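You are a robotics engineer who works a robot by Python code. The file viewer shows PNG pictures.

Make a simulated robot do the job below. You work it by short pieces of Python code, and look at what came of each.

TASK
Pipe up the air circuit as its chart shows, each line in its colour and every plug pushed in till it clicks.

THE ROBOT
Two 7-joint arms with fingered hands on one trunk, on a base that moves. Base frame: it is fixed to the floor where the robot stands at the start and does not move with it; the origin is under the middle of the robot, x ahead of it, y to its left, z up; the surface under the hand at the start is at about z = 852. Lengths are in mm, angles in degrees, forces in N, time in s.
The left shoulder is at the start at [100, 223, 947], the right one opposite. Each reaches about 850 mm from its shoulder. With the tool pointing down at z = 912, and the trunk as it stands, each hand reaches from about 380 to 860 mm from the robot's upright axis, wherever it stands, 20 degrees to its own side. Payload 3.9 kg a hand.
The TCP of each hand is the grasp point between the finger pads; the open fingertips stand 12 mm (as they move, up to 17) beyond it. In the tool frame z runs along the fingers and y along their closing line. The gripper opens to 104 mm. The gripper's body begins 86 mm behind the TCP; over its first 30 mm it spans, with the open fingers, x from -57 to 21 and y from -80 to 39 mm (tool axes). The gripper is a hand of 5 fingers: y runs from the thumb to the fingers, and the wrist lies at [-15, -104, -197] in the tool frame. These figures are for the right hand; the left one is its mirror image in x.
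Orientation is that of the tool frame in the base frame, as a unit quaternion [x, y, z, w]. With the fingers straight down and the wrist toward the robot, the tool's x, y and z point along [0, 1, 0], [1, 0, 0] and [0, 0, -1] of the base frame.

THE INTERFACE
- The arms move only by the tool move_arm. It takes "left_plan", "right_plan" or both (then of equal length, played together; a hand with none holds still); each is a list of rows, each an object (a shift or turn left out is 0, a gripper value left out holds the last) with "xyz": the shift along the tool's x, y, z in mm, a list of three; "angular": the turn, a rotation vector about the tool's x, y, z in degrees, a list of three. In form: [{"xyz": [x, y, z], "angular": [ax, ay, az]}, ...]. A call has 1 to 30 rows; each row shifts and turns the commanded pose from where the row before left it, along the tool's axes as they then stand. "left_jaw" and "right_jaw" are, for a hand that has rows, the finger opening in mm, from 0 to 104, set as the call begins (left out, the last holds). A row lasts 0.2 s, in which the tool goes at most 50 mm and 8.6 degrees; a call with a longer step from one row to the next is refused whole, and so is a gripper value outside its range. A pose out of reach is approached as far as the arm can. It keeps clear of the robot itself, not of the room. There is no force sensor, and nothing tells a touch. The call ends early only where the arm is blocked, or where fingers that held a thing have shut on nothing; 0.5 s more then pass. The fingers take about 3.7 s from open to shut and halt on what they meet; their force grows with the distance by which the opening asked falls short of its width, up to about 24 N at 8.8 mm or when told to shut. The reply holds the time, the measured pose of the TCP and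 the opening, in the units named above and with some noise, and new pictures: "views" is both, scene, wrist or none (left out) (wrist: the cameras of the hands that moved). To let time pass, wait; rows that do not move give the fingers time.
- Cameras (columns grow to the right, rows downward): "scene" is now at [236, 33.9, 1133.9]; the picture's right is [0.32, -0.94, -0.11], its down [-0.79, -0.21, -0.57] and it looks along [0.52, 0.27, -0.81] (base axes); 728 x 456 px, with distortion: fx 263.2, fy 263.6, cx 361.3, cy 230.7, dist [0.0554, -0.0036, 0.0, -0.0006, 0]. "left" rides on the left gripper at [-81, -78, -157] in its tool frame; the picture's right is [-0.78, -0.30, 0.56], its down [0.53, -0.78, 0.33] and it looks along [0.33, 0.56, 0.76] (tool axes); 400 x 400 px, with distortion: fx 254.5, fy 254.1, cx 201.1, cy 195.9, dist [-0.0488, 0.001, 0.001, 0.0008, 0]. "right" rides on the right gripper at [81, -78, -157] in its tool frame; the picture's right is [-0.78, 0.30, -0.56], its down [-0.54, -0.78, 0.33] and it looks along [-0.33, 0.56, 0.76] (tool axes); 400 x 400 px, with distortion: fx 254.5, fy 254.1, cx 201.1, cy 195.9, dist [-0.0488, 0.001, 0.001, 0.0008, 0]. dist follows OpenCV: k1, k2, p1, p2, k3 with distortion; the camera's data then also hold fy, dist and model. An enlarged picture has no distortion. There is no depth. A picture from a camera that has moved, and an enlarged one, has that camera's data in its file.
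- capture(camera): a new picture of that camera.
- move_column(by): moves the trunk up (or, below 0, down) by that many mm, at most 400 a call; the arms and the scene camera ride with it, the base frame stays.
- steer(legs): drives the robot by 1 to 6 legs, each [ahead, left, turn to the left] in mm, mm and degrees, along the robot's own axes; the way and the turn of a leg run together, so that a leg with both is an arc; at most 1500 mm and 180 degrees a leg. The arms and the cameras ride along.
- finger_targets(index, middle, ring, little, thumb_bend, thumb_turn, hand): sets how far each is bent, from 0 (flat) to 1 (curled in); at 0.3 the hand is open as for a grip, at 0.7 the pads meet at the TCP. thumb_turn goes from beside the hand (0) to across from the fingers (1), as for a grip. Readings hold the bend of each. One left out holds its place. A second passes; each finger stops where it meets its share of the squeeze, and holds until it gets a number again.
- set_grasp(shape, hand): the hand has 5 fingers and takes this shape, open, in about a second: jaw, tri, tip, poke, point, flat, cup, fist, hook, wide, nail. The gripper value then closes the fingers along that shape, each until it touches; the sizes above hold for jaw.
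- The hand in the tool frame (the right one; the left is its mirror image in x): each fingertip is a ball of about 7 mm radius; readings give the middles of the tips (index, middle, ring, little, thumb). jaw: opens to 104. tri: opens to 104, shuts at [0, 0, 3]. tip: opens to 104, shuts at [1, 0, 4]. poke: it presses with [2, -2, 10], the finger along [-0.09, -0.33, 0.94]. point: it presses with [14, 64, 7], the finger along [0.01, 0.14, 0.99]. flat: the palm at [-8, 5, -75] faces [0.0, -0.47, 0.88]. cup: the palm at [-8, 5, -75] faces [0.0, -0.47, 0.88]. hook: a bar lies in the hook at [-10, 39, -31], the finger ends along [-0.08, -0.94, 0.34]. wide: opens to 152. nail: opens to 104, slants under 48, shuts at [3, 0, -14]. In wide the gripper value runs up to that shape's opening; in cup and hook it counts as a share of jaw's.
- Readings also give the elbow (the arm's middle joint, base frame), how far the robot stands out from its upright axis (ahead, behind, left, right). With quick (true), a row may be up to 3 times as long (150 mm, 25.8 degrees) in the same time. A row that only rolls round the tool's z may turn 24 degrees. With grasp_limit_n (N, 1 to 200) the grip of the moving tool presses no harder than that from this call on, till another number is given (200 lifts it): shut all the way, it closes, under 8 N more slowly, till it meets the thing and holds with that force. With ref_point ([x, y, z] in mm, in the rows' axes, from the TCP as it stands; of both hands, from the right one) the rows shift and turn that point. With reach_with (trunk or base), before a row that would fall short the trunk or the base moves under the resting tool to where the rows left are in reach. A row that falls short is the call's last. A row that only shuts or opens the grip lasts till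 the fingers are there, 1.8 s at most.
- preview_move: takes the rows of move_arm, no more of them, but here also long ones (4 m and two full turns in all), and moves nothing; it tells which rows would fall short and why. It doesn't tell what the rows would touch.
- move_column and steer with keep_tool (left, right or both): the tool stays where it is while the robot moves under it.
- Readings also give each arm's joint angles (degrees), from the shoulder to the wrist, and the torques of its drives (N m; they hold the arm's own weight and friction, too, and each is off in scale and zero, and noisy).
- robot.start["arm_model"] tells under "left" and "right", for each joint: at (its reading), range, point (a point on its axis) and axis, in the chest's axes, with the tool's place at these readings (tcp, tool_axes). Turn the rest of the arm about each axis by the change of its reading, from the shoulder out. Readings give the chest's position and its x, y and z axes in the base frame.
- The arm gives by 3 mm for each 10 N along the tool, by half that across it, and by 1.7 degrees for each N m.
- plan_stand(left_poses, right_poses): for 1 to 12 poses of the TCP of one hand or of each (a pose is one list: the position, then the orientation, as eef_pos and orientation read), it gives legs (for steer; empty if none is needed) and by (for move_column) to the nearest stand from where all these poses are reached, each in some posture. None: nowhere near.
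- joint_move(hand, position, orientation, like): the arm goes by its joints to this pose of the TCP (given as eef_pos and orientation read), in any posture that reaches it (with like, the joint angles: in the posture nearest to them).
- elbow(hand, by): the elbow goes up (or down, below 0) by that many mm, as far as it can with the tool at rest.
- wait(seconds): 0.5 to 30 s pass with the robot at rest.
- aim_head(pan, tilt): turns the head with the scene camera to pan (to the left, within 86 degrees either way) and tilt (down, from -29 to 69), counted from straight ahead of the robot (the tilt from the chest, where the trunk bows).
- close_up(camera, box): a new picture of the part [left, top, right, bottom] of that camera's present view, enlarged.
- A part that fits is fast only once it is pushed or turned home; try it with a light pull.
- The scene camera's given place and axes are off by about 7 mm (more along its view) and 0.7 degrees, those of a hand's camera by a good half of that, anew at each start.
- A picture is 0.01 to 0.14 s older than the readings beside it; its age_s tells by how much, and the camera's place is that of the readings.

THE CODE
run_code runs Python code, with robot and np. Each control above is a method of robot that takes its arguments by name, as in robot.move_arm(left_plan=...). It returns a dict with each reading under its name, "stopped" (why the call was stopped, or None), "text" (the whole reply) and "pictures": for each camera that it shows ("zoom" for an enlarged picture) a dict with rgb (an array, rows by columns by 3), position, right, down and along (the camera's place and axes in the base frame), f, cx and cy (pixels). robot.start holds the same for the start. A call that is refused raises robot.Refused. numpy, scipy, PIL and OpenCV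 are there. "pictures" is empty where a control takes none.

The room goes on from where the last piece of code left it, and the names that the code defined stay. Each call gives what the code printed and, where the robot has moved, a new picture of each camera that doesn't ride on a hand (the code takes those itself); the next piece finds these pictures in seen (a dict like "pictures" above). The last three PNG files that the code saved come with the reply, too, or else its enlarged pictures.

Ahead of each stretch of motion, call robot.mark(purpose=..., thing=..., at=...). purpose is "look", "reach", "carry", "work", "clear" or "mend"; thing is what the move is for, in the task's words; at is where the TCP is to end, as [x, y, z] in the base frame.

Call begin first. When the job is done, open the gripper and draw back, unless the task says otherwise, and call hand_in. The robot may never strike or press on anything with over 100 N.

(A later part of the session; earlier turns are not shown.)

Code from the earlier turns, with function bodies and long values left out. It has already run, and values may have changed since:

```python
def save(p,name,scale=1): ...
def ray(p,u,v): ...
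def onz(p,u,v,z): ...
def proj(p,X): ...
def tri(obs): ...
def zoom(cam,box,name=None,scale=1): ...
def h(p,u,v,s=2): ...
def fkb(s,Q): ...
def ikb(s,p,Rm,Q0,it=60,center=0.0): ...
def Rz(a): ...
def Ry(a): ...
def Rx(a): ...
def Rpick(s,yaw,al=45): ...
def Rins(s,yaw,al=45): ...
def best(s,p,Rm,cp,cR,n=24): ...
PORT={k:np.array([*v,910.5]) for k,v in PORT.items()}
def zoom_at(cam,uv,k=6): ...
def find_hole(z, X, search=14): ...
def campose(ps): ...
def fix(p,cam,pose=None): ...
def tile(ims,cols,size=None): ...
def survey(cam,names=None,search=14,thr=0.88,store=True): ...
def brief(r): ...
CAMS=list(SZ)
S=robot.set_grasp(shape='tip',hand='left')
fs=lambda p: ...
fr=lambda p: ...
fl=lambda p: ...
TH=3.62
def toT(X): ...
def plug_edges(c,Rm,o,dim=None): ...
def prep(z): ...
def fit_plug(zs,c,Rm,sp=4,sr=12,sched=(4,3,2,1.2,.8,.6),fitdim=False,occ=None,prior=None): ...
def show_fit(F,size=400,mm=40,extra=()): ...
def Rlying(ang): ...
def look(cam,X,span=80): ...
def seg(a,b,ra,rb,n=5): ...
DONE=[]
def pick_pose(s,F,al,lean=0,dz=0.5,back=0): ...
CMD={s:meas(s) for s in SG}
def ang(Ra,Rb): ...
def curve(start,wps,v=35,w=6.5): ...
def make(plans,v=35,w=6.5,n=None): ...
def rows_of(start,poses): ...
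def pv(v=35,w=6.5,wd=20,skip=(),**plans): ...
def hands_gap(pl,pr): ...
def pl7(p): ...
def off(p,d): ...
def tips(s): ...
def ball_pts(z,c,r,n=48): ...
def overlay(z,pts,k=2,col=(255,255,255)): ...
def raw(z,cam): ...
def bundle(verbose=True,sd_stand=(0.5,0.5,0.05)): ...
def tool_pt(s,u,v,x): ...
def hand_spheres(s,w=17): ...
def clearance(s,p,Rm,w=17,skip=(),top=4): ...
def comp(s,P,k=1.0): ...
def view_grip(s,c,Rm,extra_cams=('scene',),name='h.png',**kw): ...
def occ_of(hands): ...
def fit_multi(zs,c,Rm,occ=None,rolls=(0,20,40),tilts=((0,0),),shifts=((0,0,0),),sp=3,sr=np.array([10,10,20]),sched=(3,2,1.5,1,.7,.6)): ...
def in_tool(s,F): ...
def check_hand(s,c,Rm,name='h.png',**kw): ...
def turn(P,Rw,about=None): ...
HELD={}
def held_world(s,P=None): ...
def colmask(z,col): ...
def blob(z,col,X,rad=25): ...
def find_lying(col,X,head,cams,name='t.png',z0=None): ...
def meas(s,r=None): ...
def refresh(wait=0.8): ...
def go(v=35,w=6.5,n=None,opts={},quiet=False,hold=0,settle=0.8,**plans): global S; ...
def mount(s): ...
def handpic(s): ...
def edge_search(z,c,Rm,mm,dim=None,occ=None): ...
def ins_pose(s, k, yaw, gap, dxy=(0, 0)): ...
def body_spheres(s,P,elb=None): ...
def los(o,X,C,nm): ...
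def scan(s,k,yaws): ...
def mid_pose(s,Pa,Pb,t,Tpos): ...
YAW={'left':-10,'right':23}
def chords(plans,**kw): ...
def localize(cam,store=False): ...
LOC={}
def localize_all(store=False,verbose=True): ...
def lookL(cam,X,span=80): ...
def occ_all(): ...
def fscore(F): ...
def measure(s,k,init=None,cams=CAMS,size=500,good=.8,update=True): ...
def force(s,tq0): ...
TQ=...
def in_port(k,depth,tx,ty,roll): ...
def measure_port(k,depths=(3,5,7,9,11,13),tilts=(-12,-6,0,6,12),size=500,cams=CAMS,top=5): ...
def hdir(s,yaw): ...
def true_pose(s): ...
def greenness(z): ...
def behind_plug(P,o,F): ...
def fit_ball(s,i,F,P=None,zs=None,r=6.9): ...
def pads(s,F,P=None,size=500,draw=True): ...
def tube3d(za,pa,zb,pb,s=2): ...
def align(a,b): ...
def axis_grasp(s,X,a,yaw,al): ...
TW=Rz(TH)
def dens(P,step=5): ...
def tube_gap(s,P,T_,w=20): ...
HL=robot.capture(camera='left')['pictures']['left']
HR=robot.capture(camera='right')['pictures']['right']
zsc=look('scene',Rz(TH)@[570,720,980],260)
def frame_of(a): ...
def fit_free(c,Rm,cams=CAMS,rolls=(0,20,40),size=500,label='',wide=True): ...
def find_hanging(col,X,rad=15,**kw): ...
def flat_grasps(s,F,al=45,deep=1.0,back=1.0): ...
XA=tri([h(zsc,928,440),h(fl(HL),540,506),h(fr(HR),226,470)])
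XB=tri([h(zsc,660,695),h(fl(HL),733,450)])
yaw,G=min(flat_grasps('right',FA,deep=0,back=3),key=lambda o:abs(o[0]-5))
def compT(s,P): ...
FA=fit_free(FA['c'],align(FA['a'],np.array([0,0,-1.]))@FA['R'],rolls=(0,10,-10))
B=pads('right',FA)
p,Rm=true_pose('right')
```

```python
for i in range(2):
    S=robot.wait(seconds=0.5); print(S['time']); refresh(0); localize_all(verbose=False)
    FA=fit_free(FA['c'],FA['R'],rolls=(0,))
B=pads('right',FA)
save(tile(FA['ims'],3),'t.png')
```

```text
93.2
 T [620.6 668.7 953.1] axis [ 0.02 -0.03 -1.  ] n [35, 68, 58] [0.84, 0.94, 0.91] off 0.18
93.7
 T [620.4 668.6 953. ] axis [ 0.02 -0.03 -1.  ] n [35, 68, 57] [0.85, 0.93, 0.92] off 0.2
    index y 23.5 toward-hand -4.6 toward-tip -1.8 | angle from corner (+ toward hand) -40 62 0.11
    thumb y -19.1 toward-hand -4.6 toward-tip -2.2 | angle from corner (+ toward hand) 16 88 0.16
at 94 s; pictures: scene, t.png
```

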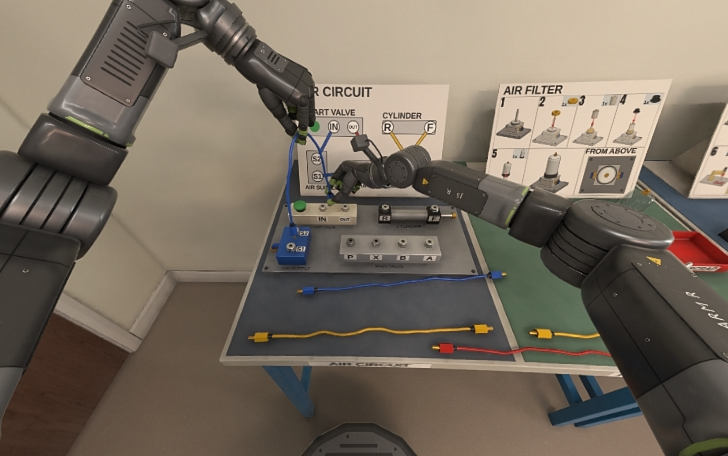

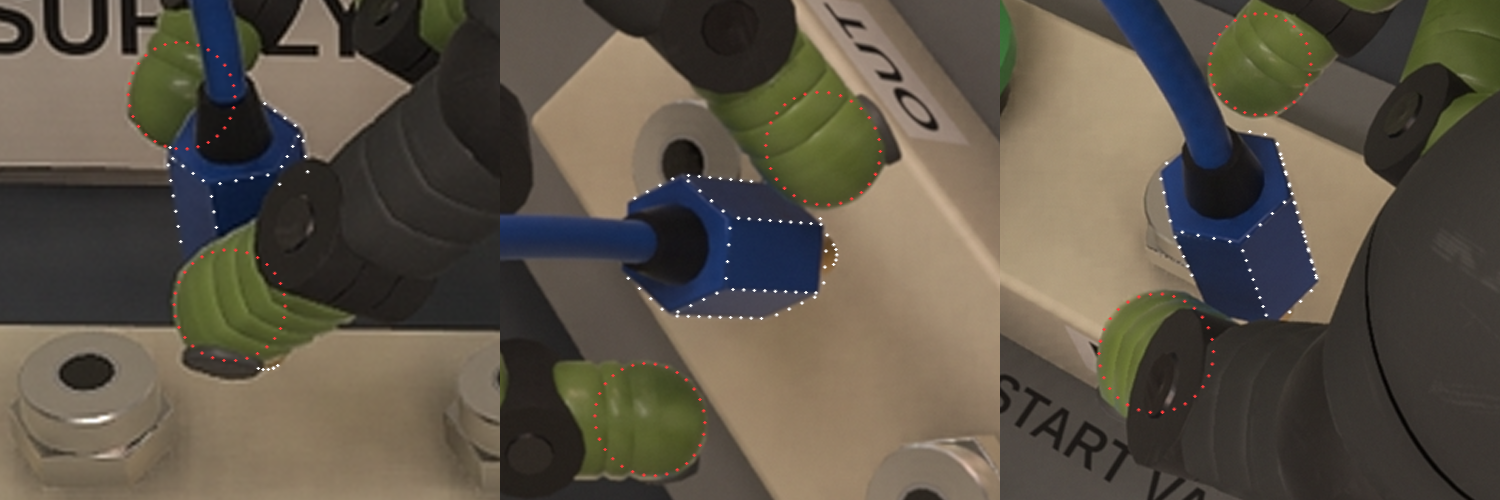

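```python
PIN=np.array([0,0,4.4])
def center_on(s,F,back=2.5,deep=0.2):
    m=(F['balls'][0]+F['balls'][1])/2; return CMD[s][0]+F['c']-back*F['a']-deep*F['hh']-m,CMD[s][1]
go(right=[center_on('right',FA)],n=2,settle=0)
go(right=[CMD['right']],n=1,opts=dict(right_jaw=0,grasp_limit_n=12),settle=0.2)
localize_all(verbose=False)
FA=fit_free(FA['c'],FA['R'],rolls=(0,10,-10)); B=pads('right',FA); p,Rm=true_pose('right'); print([Rm.T@(b-p) for b in B],FA['va'])
save(tile(FA['ims'],3),'t.png')
```

```text
right at [578.4 702.7 959.1] err [ 0.4 -1.5  1.2] (reply [-0.5 -1.3 -1.3] ) rot [-0.2  0.2 -0.2] w 24.8 q [  80   20  -84   70  -93   32 -134] elb [ 322  295 1108]
right at [578.5 702.8 959.1] err [ 0.5 -1.5  1.3] (reply [-0.5 -1.2 -1.3] ) rot [-0.2  0.2 -0.2] w 10.1 q [  80   20  -84   70  -93   32 -134] elb [ 322  295 1108]
 T [619.  668.1 953.9] axis [ 0.03 -0.02 -1.  ] n [48, 54, 34] [0.81, 0.94, 0.94] off 0.18
    index y 11.9 toward-hand -0.3 toward-tip -2.7 | angle from corner (+ toward hand) -29 16 0.06
    thumb y -13.1 toward-hand 0.4 toward-tip -2.6 | angle from corner (+ toward hand) 29 72 0.19
[array([ 0.82, 10.65,  4.12]), array([  0.28, -14.34,   3.7 ])] 27.616636500547934
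at 96 s; pictures: scene, t.png
```

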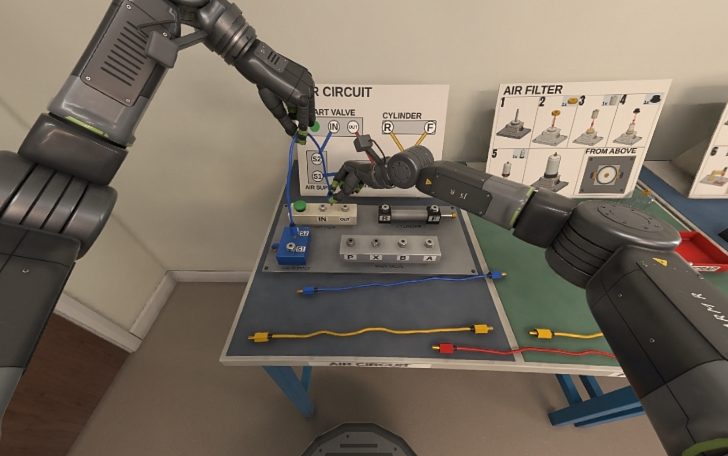

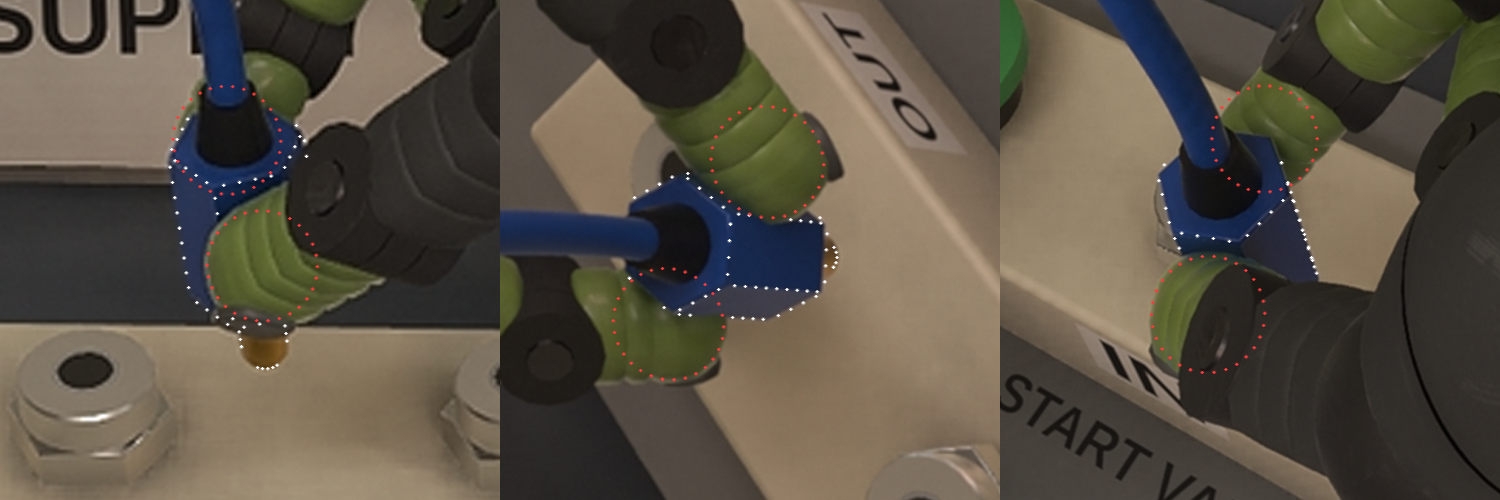

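```python
def set_held(s,F):
    p,R_=CMD[s]; HELD[s]=(R_.T@(F['c']-p),R_.T@F['R'])
set_held('right',FA); YAW['right']=14
ER=ins_pose('right','IN',14,5); EL=off(CMD['left'],(15,12,-35)); print(hands_gap(EL,ins_pose('right','IN',14,-13)),clearance('right',*ins_pose('right','IN',14,-13),skip=['IN']))
robot.mark(purpose='carry',thing='blue plug to IN',at=ER[0].round().tolist())
go(right=[ER],left=[EL],v=14,opts=dict(grasp_limit_n=22,right_jaw=0),settle=0.3)
localize_all(verbose=False)
FR=measure('right','IN'); pads('right',FR); print(FR['va'])
save(tile(FR['ims'],3),'t.png')
```

```text
(46, 'index', 'cam') [('little/OUT', 11.0), ('ring/OUT', 15.4), ('thumb/start', 18.7), ('index/start', 18.8)]
right at [596.8 732.4 944.4] err [-0.1 -0.8  2. ] (reply [-0.5 -0.3  0.3] ) rot [-0.  -0.1  0.3] w 7.7 q [  77   12  -81   57  -87   33 -144] elb [ 326  342 1094]
left at [ 529.4  749.7 1104.7] err [ 0.8 -2.2 -0.3] (reply [-0.2 -1.2  0. ] ) rot [ 0.1  0.  -0. ] w 0.1 q [ 86  25 -50  65  97 -95 -64] elb [ 270  959 1157]
right IN tip-port [0.43 0.18 4.43] tilt [-1.7 -0.7] | held [-1.4 -0.6  4.9] al 44.3 skew -2.1 roll -27.0 | n [50, 49, 25] [0.83, 0.8, 0.87] off 0.19
    index y 11.2 toward-hand -0.3 toward-tip -2.9 | angle from corner (+ toward hand) -29 15 0.12
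    thumb y -12.5 toward-hand 0.4 toward-tip -2.8 | angle from corner (+ toward hand) 29 69 0.16
27.27985282416398
at 103 s; pictures: scene, t.png
```

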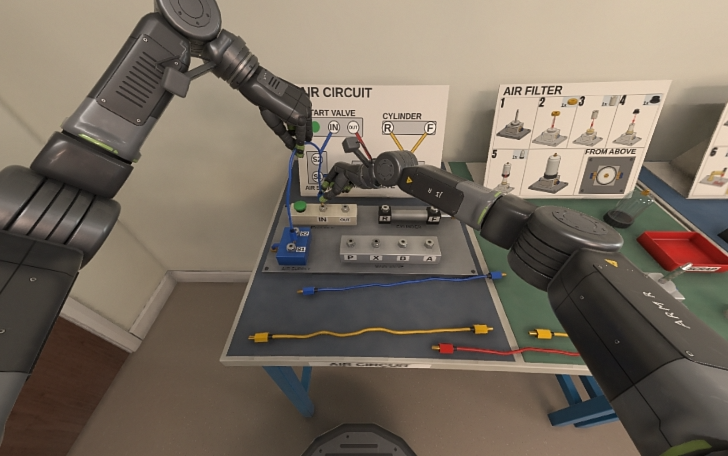

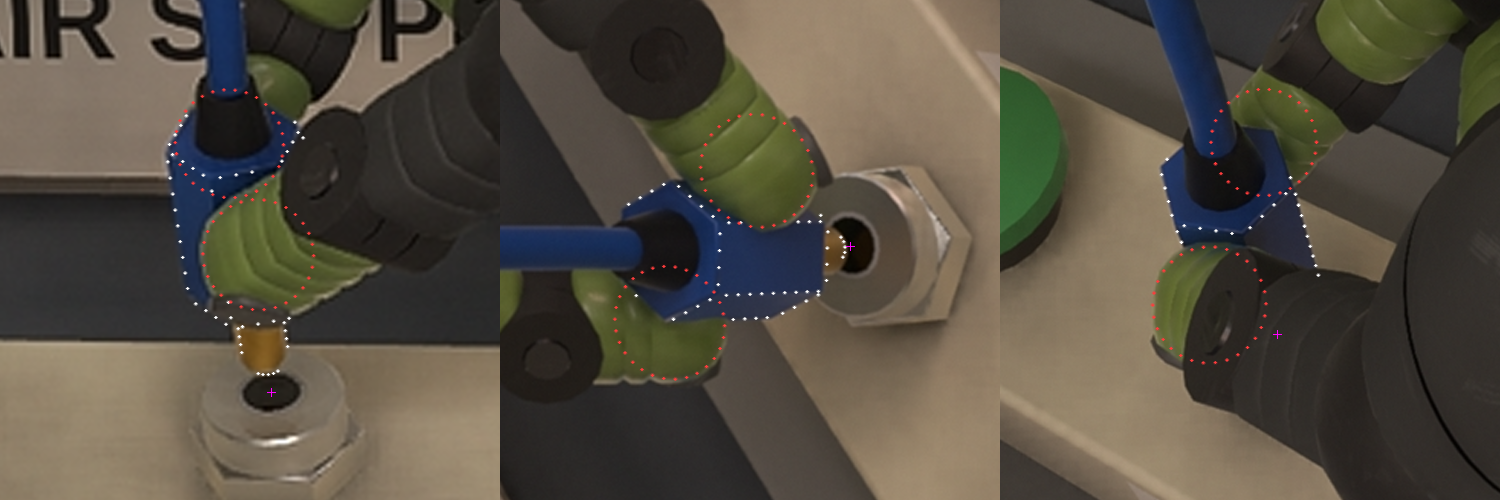

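```python
TQ['right']=np.array(S['right_joint torques']); E0={}
E0['right']=true_pose('right')[0]-CMD['right'][0]
robot.mark(purpose='work',thing='blue plug into IN',at=ins_pose('right','IN',14,-13)[0].round().tolist())
go(right=[ins_pose('right','IN',14,g) for g in (1.5,-9)],n=6,settle=0.2)
def status(s,k,F,dz=0,name='t.png'):
    localize_all(verbose=False)
    Fs=[]
    F=measure(s,k,init=(F['c']+[0,0,dz],F['R']),update=False); pads(s,F)
    print('    force',force(s,TQ[s]).round(1),'give',(true_pose(s)[0]-CMD[s][0]-E0[s]).round(1),'w',S[s+'_gripper_width'])
    if name: save(tile(F['ims'],3),name)
    return F
FR=status('right','IN',FR,-9)
```

```text
right at [595.4 729.8 934.6] err [-0.3 -2.8  5.5] (reply [-0.1 -1.   2.4] ) rot [ 0.1 -0.1  0.2] w 7.6 q [  75   13  -81   58  -88   30 -145] elb [ 324  335 1086]
right IN tip-port [ 0.44 -0.39 -5.58] tilt [-0.2  0.3] | held [ 0.5 -0.2  2. ] al 44.7 skew -2.1 roll -27.4 | n [43, 45, 25] [0.76, 0.8, 0.87] off 0.24
    index y 10.6 toward-hand -0.8 toward-tip -4.0 | angle from corner (+ toward hand) -32 13 0.14
    thumb y -12.6 toward-hand 0.2 toward-tip -2.9 | angle from corner (+ toward hand) 29 68 0.14
    force [-1.2 -0.  -3.8] give [ 0.1 -1.4  3.8] w 7.6
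at 105 s; pictures: scene, t.png
```

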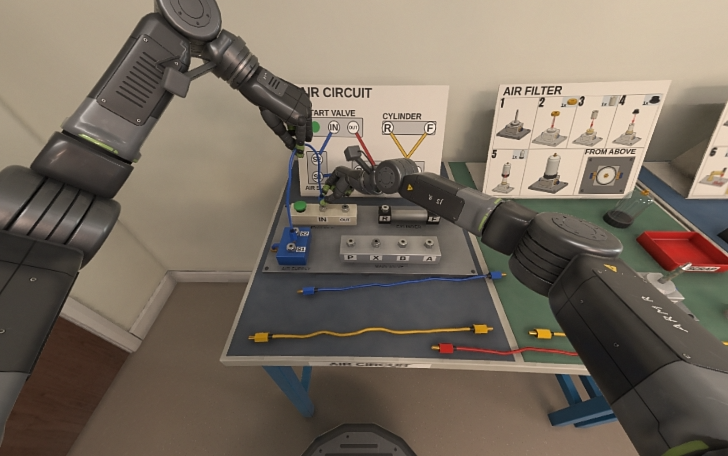

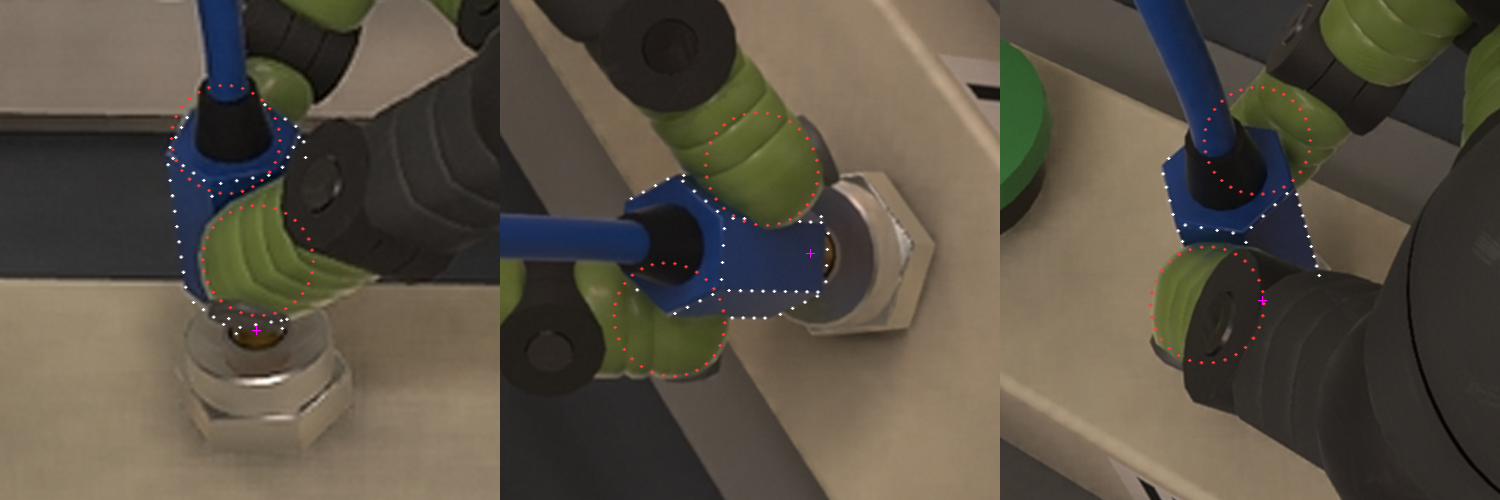

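```python
go(right=[off(CMD['right'],(0,0.5,-6))],n=3,settle=0.2)
FR=status('right','IN',FR,-2)
```

```text
right at [597.  731.8 930.3] err [ 1.4 -1.3  7.3] (reply [ 0.1 -1.   5.5] ) rot [ 0.1 -0.1  0.2] w 7.7 q [  75   13  -81   58  -88   30 -146] elb [ 323  340 1082]
right IN tip-port [ 0.13 -0.06 -8.26] tilt [-0.9 -0.7] | held [ 3.1  0.  -0.1] al 44.0 skew -3.1 roll -29.1 | n [40, 45, 31] [0.75, 0.81, 0.92] off 0.21
    index y 11.4 toward-hand 0.3 toward-tip -2.1 | angle from corner (+ toward hand) -28 15 0.08
    thumb y -12.5 toward-hand -0.1 toward-tip -2.2 | angle from corner (+ toward hand) 29 70 0.17
    force [-1.7  1.  -6.7] give [ 0.8 -0.5  5. ] w 7.7
at 105 s; pictures: scene, t.png
```

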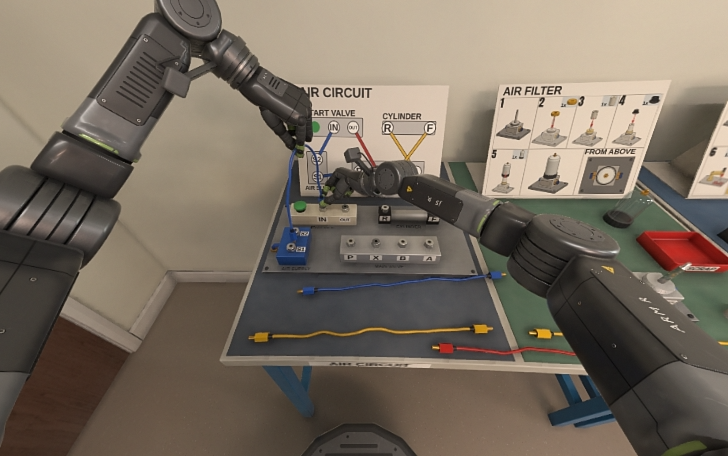

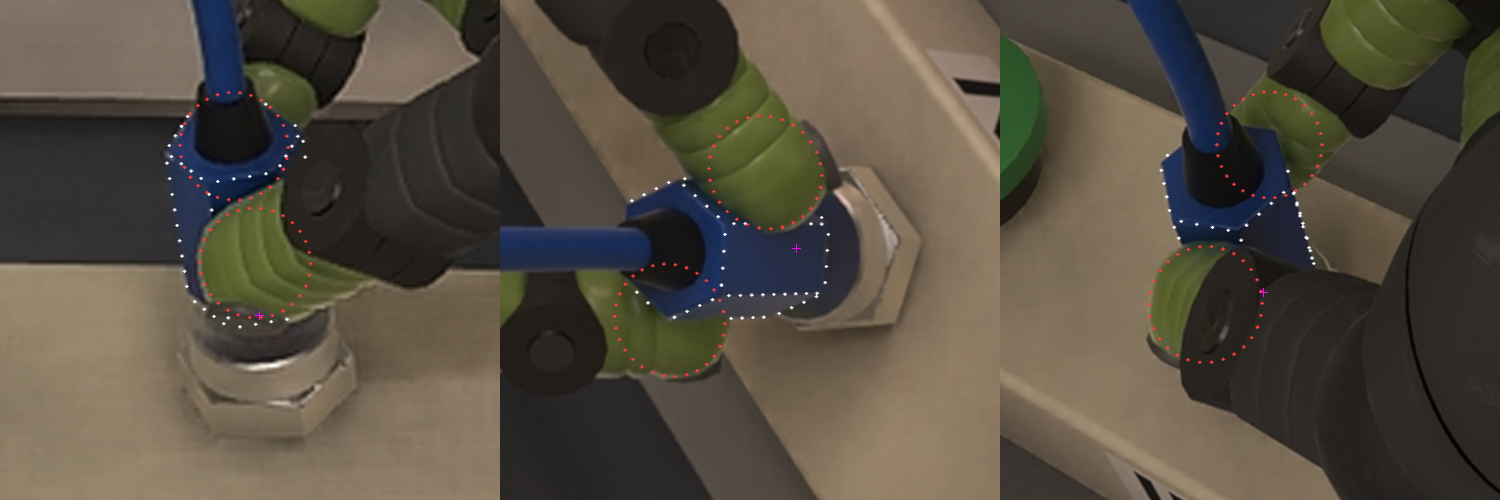

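```python
go(right=[off(CMD['right'],(0,0,-7))],n=3,settle=0.2)
FR=status('right','IN',FR,-3.5)
```

```text
right at [595.9 731.3 923.8] err [ 0.3 -1.8  7.8] (reply [ 0.4 -0.4  7.7] ) rot [ 0.2 -0.3  0.3] w 7.6 q [  74   12  -80   57  -87   29 -147] elb [ 323  340 1078]
right IN tip-port [ -0.67   0.04 -13.58] tilt [-1.9 -0.9] | held [ 4.5 -0.2 -1.1] al 44.0 skew -4.1 roll 29.8 | n [41, 45, 37] [0.75, 0.74, 0.89] off 0.16
    index y 11.5 toward-hand 0.6 toward-tip -2.6 | angle from corner (+ toward hand) 33 15 0.08
    thumb y -12.5 toward-hand -0.1 toward-tip -2.1 | angle from corner (+ toward hand) -30 71 0.23
    force [-0.9  1.9 -9.1] give [ 1.1 -0.1  6.2] w 7.6
at 106 s; pictures: scene, t.png
```

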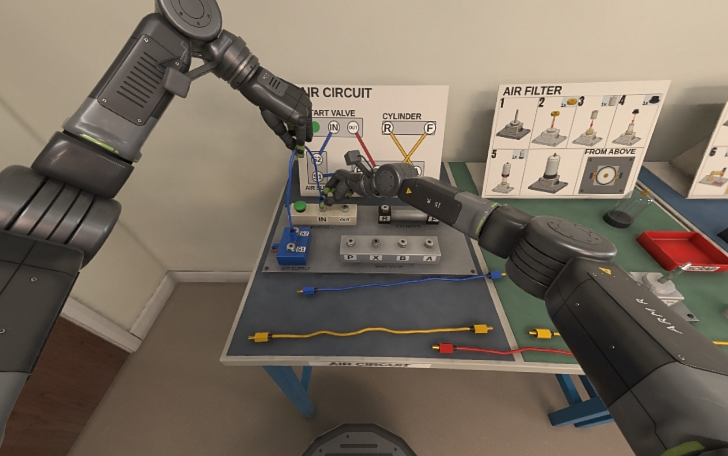

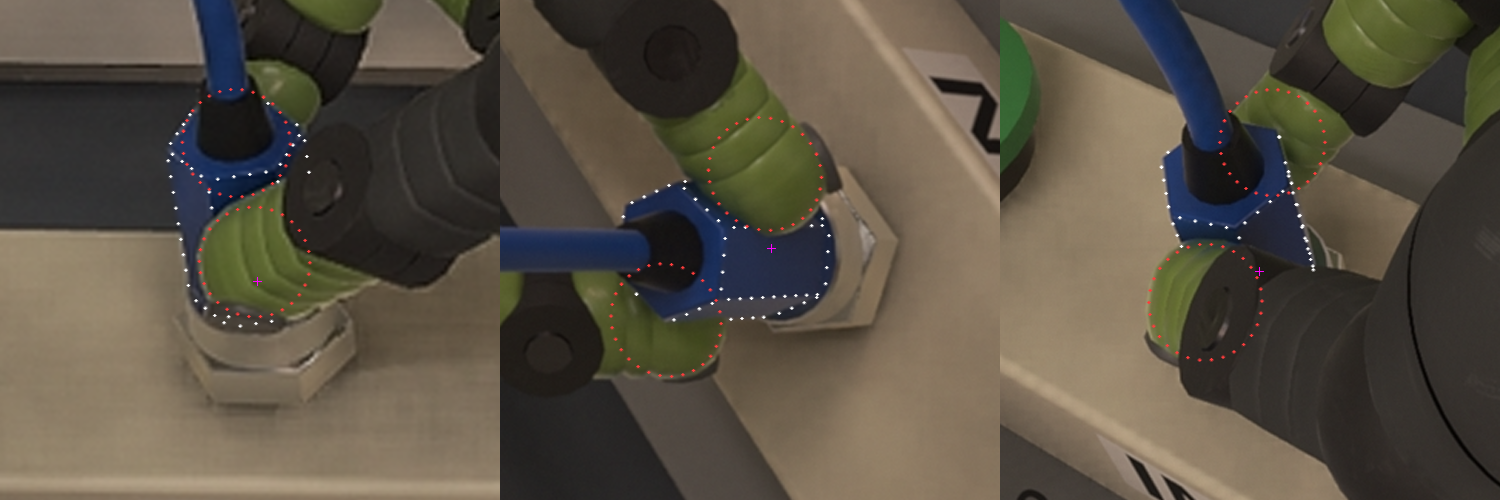

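```python
go(right=[off(CMD['right'],(0,0,-2.5))],n=1,settle=0)
print(force('right',TQ['right']))
go(right=[off(CMD['right'],(0,0,15))],n=4,settle=0.2)
FR=status('right','IN',FR,0.5)
```

```text
right at [597.7 731.5 923.1] err [ 2.1 -1.6  9.6] (reply [ 0.1 -0.5  9.9] ) rot [ 0.4 -0.2  0.2] w 7.7 q [  74   12  -80   57  -87   29 -147] elb [ 323  339 1077]
[ -1.32   1.74 -10.88]
right at [594.4 731.2 925.9] err [-1.2 -1.9 -2.6] (reply [-1.  -0.9 -2.3] ) rot [-0.5  0.1  0.3] w 7.2 q [  75   13  -81   59  -88   30 -145] elb [ 325  339 1083]
right IN tip-port [ -0.41  -0.24 -13.67] tilt [1.  0.3] | held [-4.8 -1.8  7.3] al 44.4 skew -1.0 roll -25.1 | n [40, 46, 27] [0.81, 0.69, 0.85] off 0.16
    index y 11.5 toward-hand -0.6 toward-tip -4.2 | angle from corner (+ toward hand) -29 16 0.07
    thumb y -12.4 toward-hand 1.2 toward-tip -3.2 | angle from corner (+ toward hand) 31 67 0.19
    force [ 0.2 -1.5  6.8] give [-0.6  0.3 -4.3] w 7.2
at 108 s; pictures: scene, t.png
```

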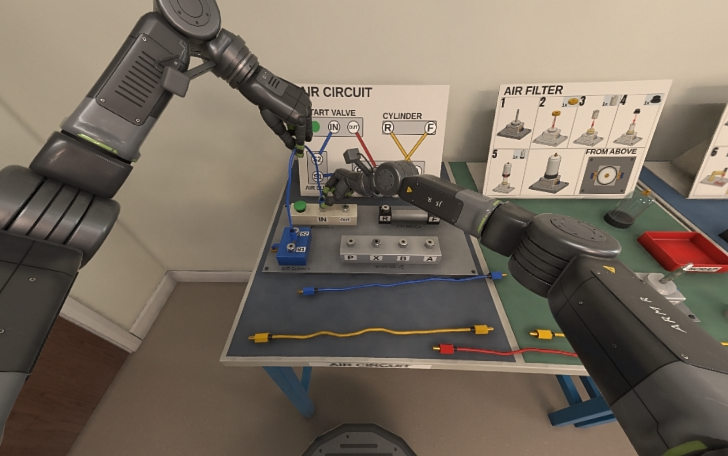

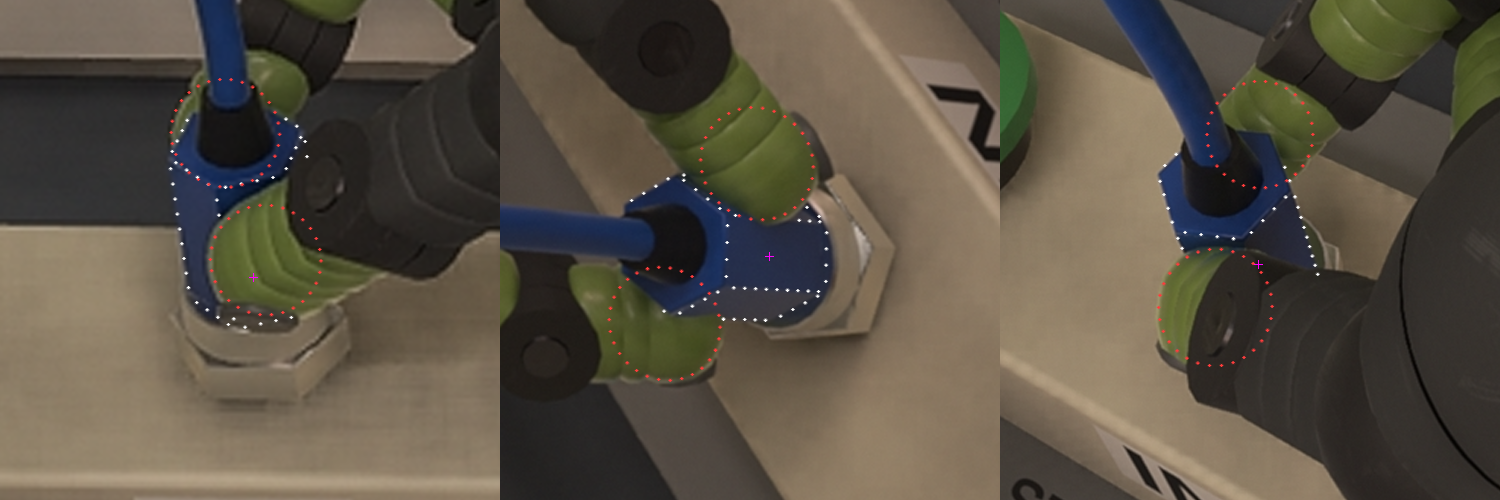

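```python
DONE.append('IN')
zsc=lookL('scene',TW@[540,730,930],160); HL=lookL('left',PORT['S2'],2000); HR=lookL('right',PORT['IN'],2000)
save(zsc,'z1.png',2); save(np.hstack([HL['rgb'],HR['rgb']]),'h.png',2)
```

```text
at 108 s; pictures: z1.png, h.png
```

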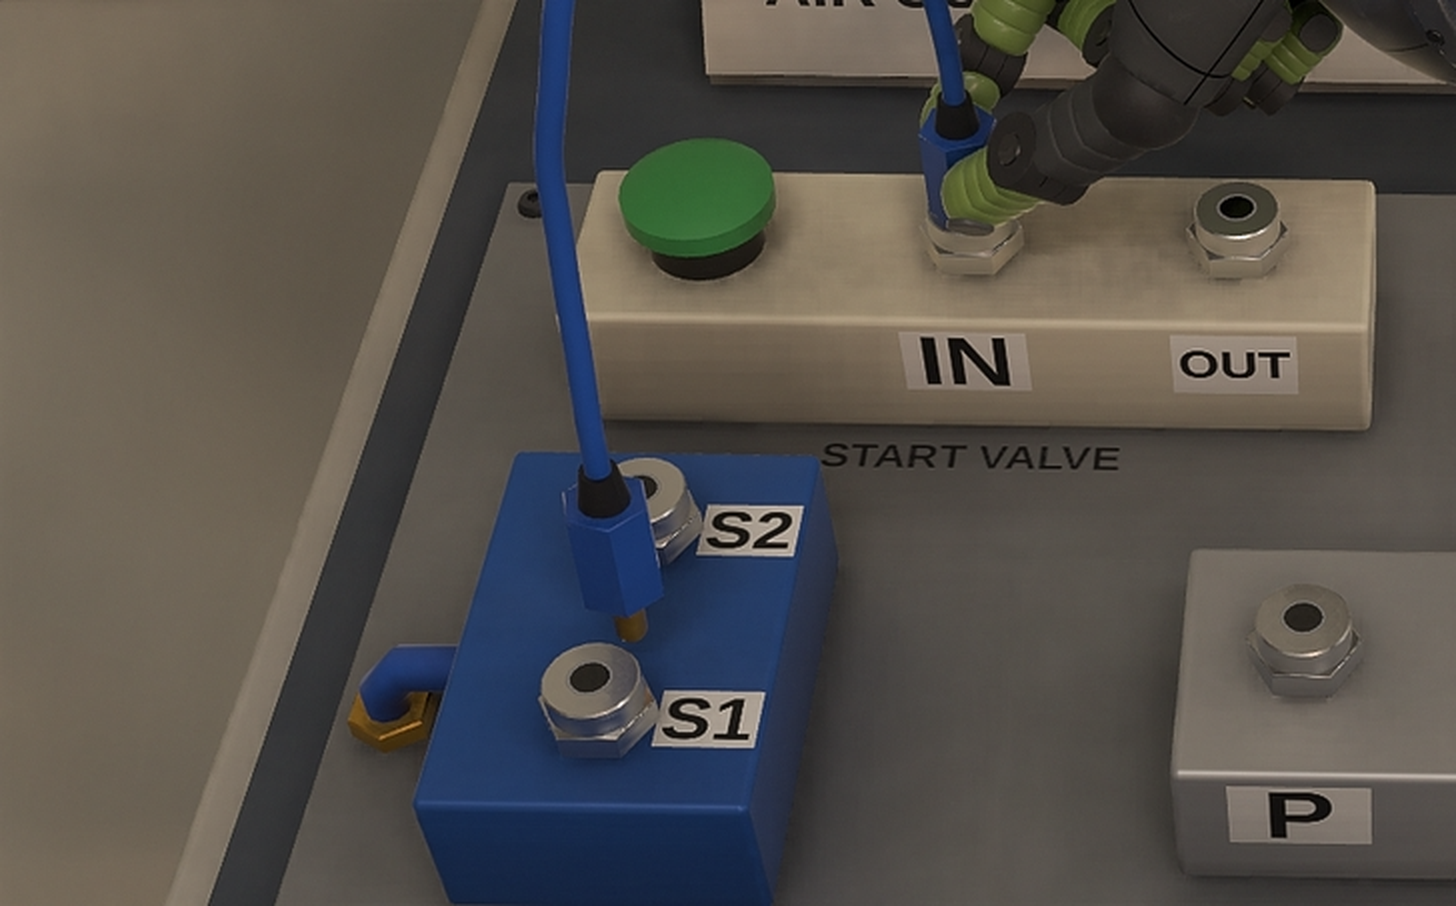

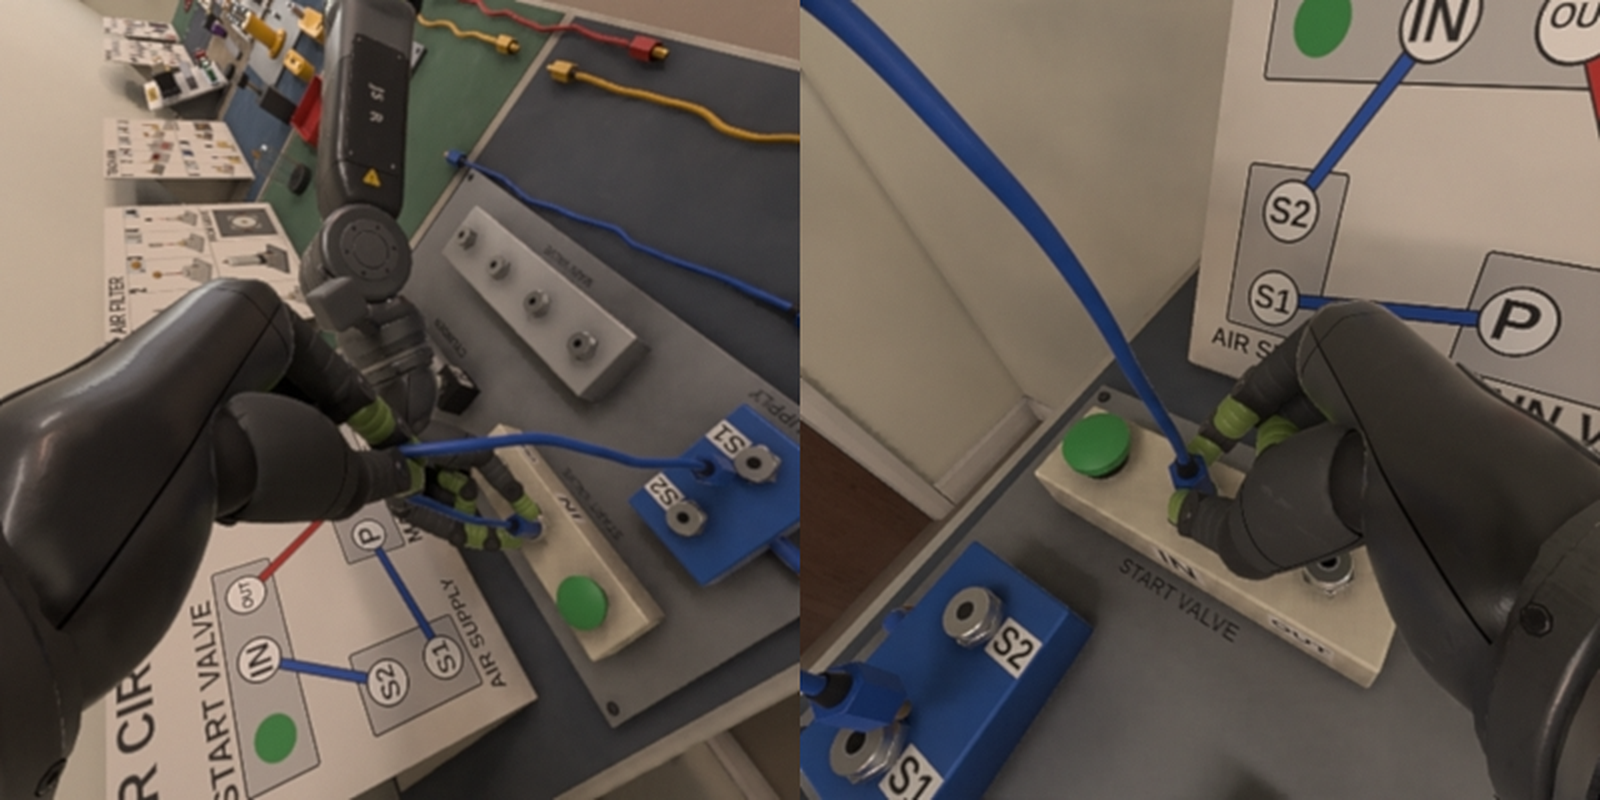

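```python
XB=tri([h(zsc,612,552),h(HL,714,470),h(HR,66,697)]); print(toT(XB[0]),XB[1])
FA=find_hanging('b',XB[0],2,label='B'); save(tile(FA['ims'],3),'t.png')
def ikm(s,P): return [x and x[0] for x in best(s,*P,np.array(S['chest position']),np.array(S['chest axes']).T,n=12)]
def options(s,F,k):
    o='left' if s=='right' else 'right'
    for y,P in flat_grasps(s,F,deep=0,back=2.5):
        if abs(y)<100:
            Rm=Rins(s,TH+y,45); I=(PORT[k]+[0,0,12]-Rm@PIN,Rm); g=lambda Q:hands_gap(*((CMD[o],Q) if s=='right' else (Q,CMD[o])))
            print(y,'grasp',g(P),clearance(s,*P,28,top=2),ikm(s,P),'| ins',g(I),clearance(s,*I,28,skip=[k],top=2),ikm(s,I),los(LOC['scene'][0],PORT[k]+[0,0,5],*body_spheres(s,off(I,(0,0,20)))))
options('right',FA,'S2')
```

```text
[516.96 747.43 927.74] [0.44, 0.51, 0.39]
B T [517.1 747.3 929.5] axis [-0.04  0.03 -1.  ] n [80, 68, 75] [0.78, 0.68, 0.8] off 0.21
-73.4 grasp (94, 'cam', 'cam') [('thumb/S1', 18.4), ('index/S1', 24.4)] [1, 0] | ins (93, 'thumb', 'cam') [('little/S1', 11.2), ('ring/S1', 13.8)] [None, None] (-1.0, 'ring')
-13.4 grasp (98, 'index', 'index') [('index/S2', 16.8), ('thumb/S1', 18.0)] [11, 36] | ins (81, 'index', 'cam') [('thumb/S1', 15.9), ('index/supply', 18.0)] [11, 32] (0.1, 'thumb')
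46.6 grasp (41, 'index', 'cam') [('index/S2', 19.0), ('thumb/S1', 20.3)] [20, 31] | ins (21, 'index', 'cam') [('little/IN', -5.6), ('ring/IN', 8.4)] [18, 21] (5.7, 'thumb')
at 108 s; pictures: t.png
```

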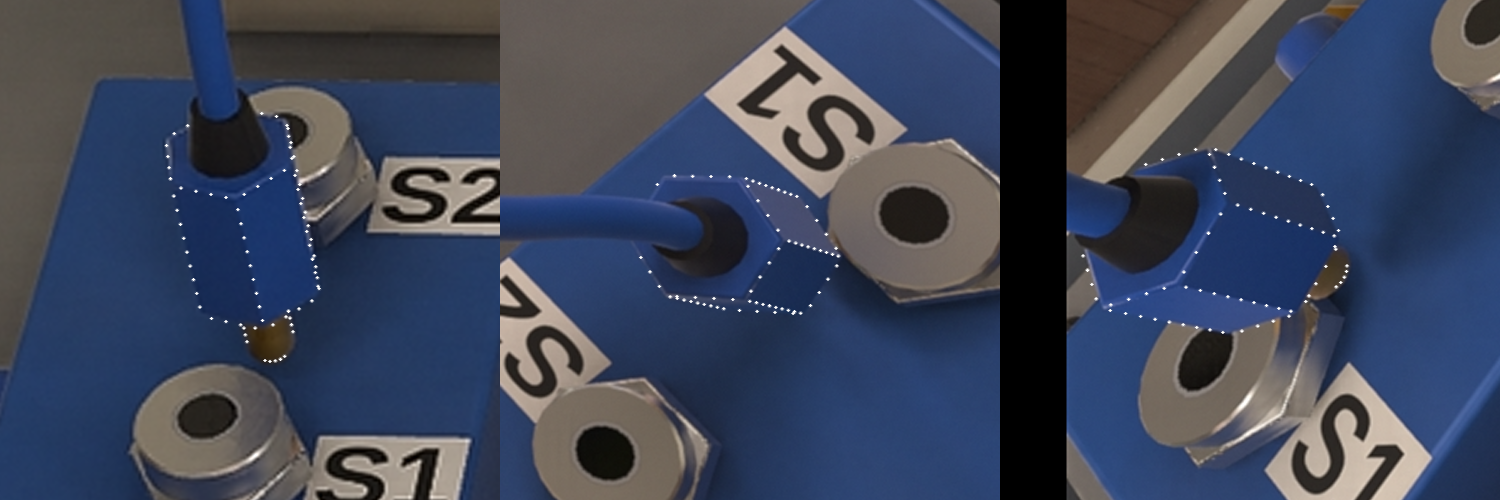

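```python
yaw,G=min(flat_grasps('right',FA,deep=0,back=2.5),key=lambda o:abs(o[0]-0)); YAW['right']=yaw
G=(G[0]-E0['right'],G[1])
W=[off(CMD['right'],hdir('right',14)*40+[0,0,8]),off(G,hdir('right',yaw)*75+[25,0,12]),off(G,hdir('right',yaw)*30+[0,0,3]),G]
pv(right=W,v=25,wd=28,skip=['IN'])
M=make(dict(right=W),25)['right']; print([clearance('right',*p,28,top=1) for p in M])
TUBE=np.array([(517,747,950),(512,745,1020),(525,730,1085),(575,717,1115),(620,705,1070),(640,695,950)])@TW.T
print([tube_gap('right',p,dens(TUBE),28) for p in M])
```

```text
12 rows: every row is in reach
right fingertips at the last pose, as now bent (base frame): [[478.0, 777.0, 931.0], [459.0, 728.0, 969.0], [454.0, 713.0, 961.0], [451.0, 701.0, 956.0], [455.0, 779.0, 931.0]]
  right [('index/S2', (14.9, 11)), ('thumb/S1', (16.1, 11)), ('little/OUT', (16.9, 0)), ('ring/OUT', (20.2, 0)), ('thumb/OUT', (21.4, 1))]
  hands apart (56, 'index', 'cam')
[[('thumb/IN', 1.7)], [('thumb/IN', 17.0)], [('thumb/OUT', 22.0)], [('index/IN', 17.6)], [('index/IN', 19.5)], [('index/IN', 30.8)], [('little/P', 30.5)], [('little/P', 28.8)], [('little/P', 24.2)], [('thumb/S1', 26.1)], [('thumb/S1', 16.8)], [('index/S2', 14.9)]]
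[(26, 'thumb'), (33, 'thumb'), (37, 'index'), (28, 'index'), (30, 'index'), (41, 'index'), (60, 'index'), (59, 'thumb'), (45, 'thumb'), (29, 'thumb'), (19, 'index'), (18, 'thumb')]
at 108 s; pictures: scene
```

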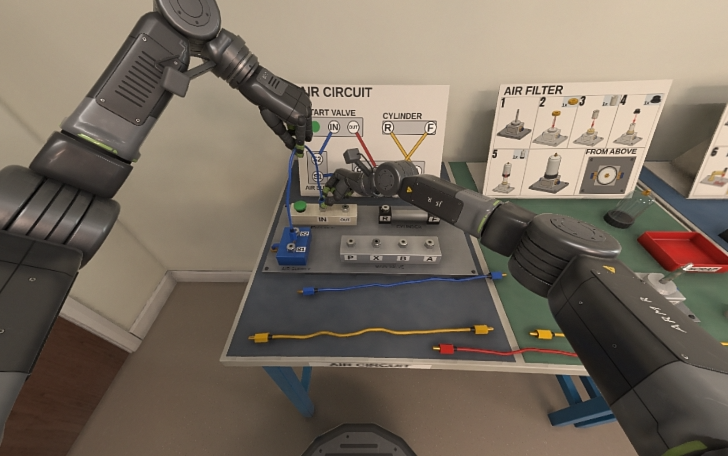

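```python
robot.mark(purpose='clear',thing='blue plug in IN',at=W[0][0].round().tolist())
go(right=[off(CMD['right'],(0,0,-4))],n=1,hold=2,opts=dict(right_jaw=30),settle=0)
robot.mark(purpose='reach',thing='blue plug for S2',at=G[0].round().tolist())
go(right=W,v=25,settle=0.3)
localize_all(verbose=False)
FA=fit_free(FA['c'],FA['R'],rolls=(0,10,-10)); B=pads('right',FA); print(FA['va'])
FI=fit_free(*in_port('IN',13,0,0,0),label='IN',wide=False); print(FI['tip']-PORT['IN'])
save(tile(FA['ims']+FI['ims'],3),'t.png')
```

```text
right at [594.5 731.9 926.6] err [-1.2 -1.3  2.1] (reply [-1.  -1.4  1.7] ) rot [-0.1  0.   0.3] w 27.0 q [  75   13  -81   58  -88   30 -145] elb [ 322  338 1081]
right at [466.4 774.3 935.2] err [-1.9 -2.3  2. ] (reply [-2.  -1.1 -0. ] ) rot [-0.3  0.1  0.1] w 28.5 q [  68   12  -82   98 -159   64  -57] elb [ 310  341 1045]
 T [515.4 747.2 932. ] axis [-0.06  0.05 -1.  ] n [29, 67, 72] [0.71, 0.72, 0.49] off 0.37
    index y 23.3 toward-hand 0.6 toward-tip 0.3 | angle from corner (+ toward hand) 30 65 0.19
    thumb y -22.6 toward-hand 0.9 toward-tip 1.6 | angle from corner (+ toward hand) -27 81 0.27
-28.898609843332096
IN T [638.8 696.  920.2] axis [-0.04  0.04 -1.  ] n [68, 68, 67] [0.67, 0.88, 0.82] off 0.13
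[ -1.92   1.08 -13.4 ]
at 113 s; pictures: scene, t.png
```

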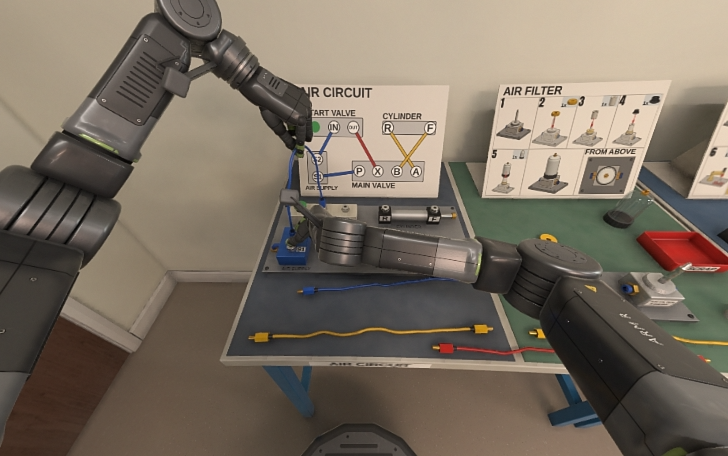

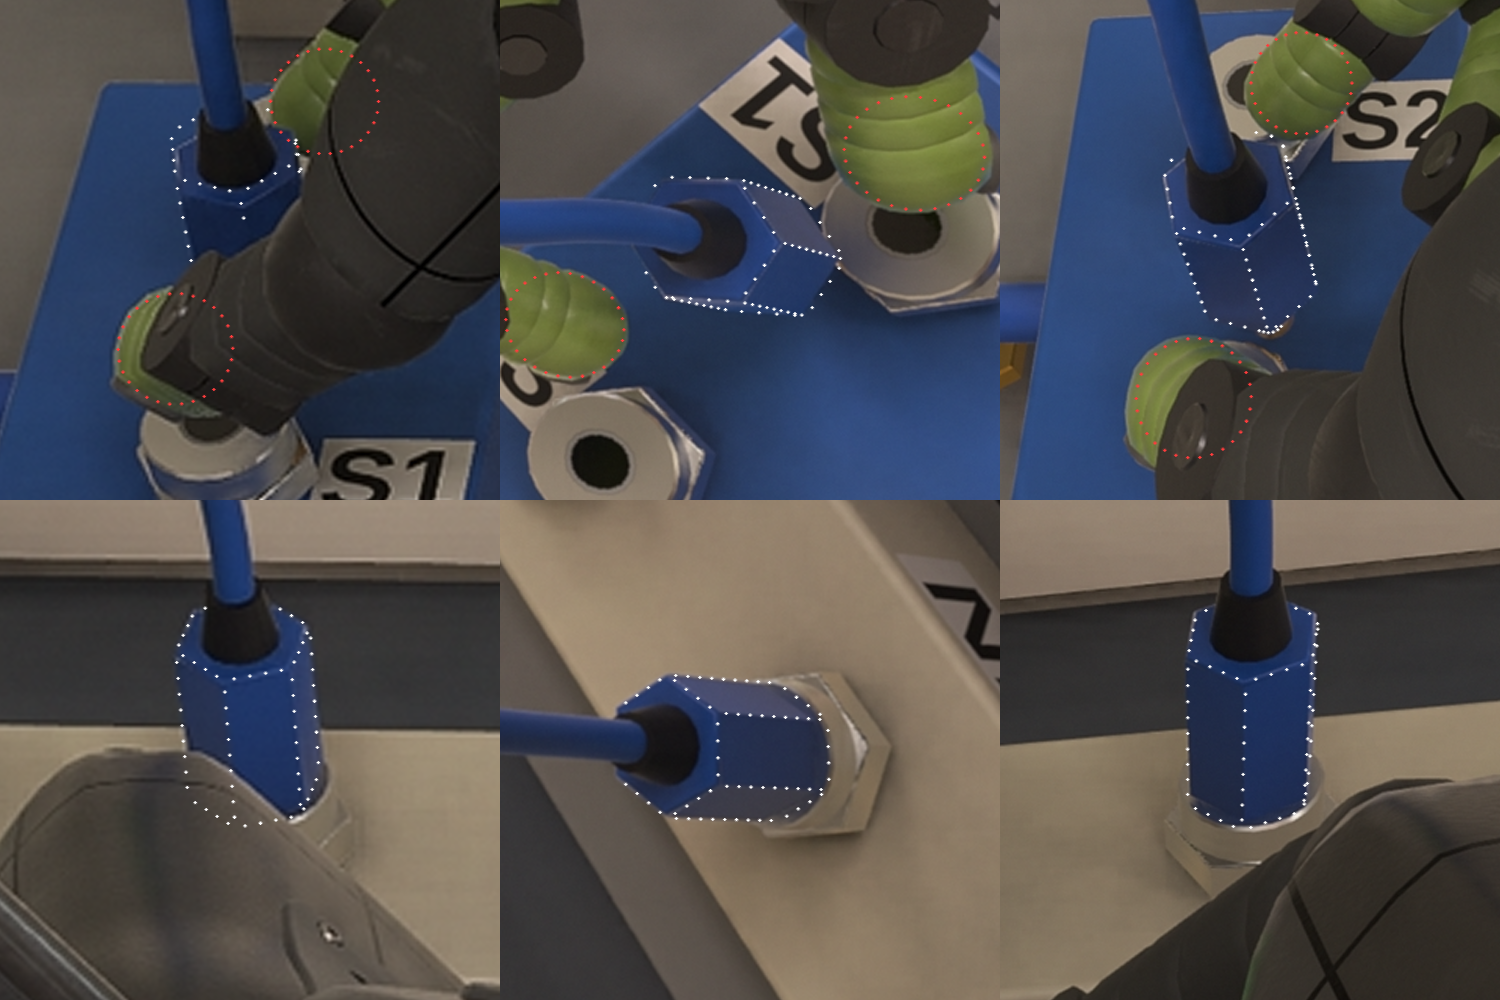

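```python
go(right=[off(CMD['right'],hdir('right',yaw)*-0.8+[0,0,1.5])],n=1,hold=2,opts=dict(right_jaw=0,grasp_limit_n=12),settle=0.1)
localize_all()
FA=fit_free(FA['c']-[0,0,1],FA['R'],rolls=(0,10,-10)); B=pads('right',FA); print(FA['va'])
ims=FA['ims']
set_held('right',FA); print(HELD['right'][0])
m=np.mean([(b-FA['c'])@FA['hh'] for b in B])
if S['right_gripper_width']>7 and abs(m)<2.2:
    YAW['right']=-5
    ER=ins_pose('right','S2',YAW['right'],5)
    robot.mark(purpose='carry',thing='blue plug to S2',at=ER[0].round().tolist())
    go(right=[off(CMD['right'],(8,0,10)),ER],v=14,opts=dict(grasp_limit_n=22,right_jaw=0),settle=0.3)
    localize_all()
    FR=measure('right','S2'); pads('right',FR); ims=ims+FR['ims']
save(tile(ims,3),'t.png')
```

```text
right at [468.2 776.9 935.6] err [-0.2 -0.5  0.9] (reply [-1.  -0.3 -0.4] ) rot [-0.3 -0.   0.2] w 11.7 q [  68   12  -82   98 -159   64  -57] elb [ 313  344 1045]
  scene {'OUT': 0.05, 'R': 0.07, 'F': 0.02}
  left {'S2': 0.02, 'OUT': 0.12, 'X': 0.05, 'B': 0.06, 'A': 0.07, 'R': 0.13, 'F': 0.08}
  right {'OUT': 0.01}
 T [514.7 747.1 928.5] axis [-0.06  0.02 -1.  ] n [21, 40, 36] [0.74, 0.64, 0.53] off 0.21
    index y 12.3 toward-hand -2.0 toward-tip -5.1 | angle from corner (+ toward hand) 20 15 0.04
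    thumb y -14.6 toward-hand -1.8 toward-tip -4.1 | angle from corner (+ toward hand) -36 68 0.17
-29.148425529619317
[-4.26 -1.67  4.65]
right at [503.6 783.5 945.7] err [-0.8 -2.4  0.7] (reply [ 0.6 -0.6  0.5] ) rot [-0.1  0.1  0.1] w 9.5 q [  72   12  -83   89 -151   51  -69] elb [ 321  340 1067]
  scene {'S1': 0.01, 'F': 0.01}
  left {'S1': 0.04, 'OUT': 0.14, 'A': 0.07, 'R': 0.04, 'F': 0.17}
  right {'S1': 0.02}
right S2 tip-port [ 1.45 -2.08  6.47] tilt [1.3 0. ] | held [-4.7 -0.7  2.2] al 44.5 skew 0.2 roll -27.6 | n [25, 41, 31] [0.92, 0.84, 0.78] off 0.15
    index y 11.1 toward-hand -2.6 toward-tip -3.4 | angle from corner (+ toward hand) -41 14 0.03
    thumb y -12.6 toward-hand -1.9 toward-tip -3.6 | angle from corner (+ toward hand) 19 69 0.16
at 121 s; pictures: scene, t.png
```

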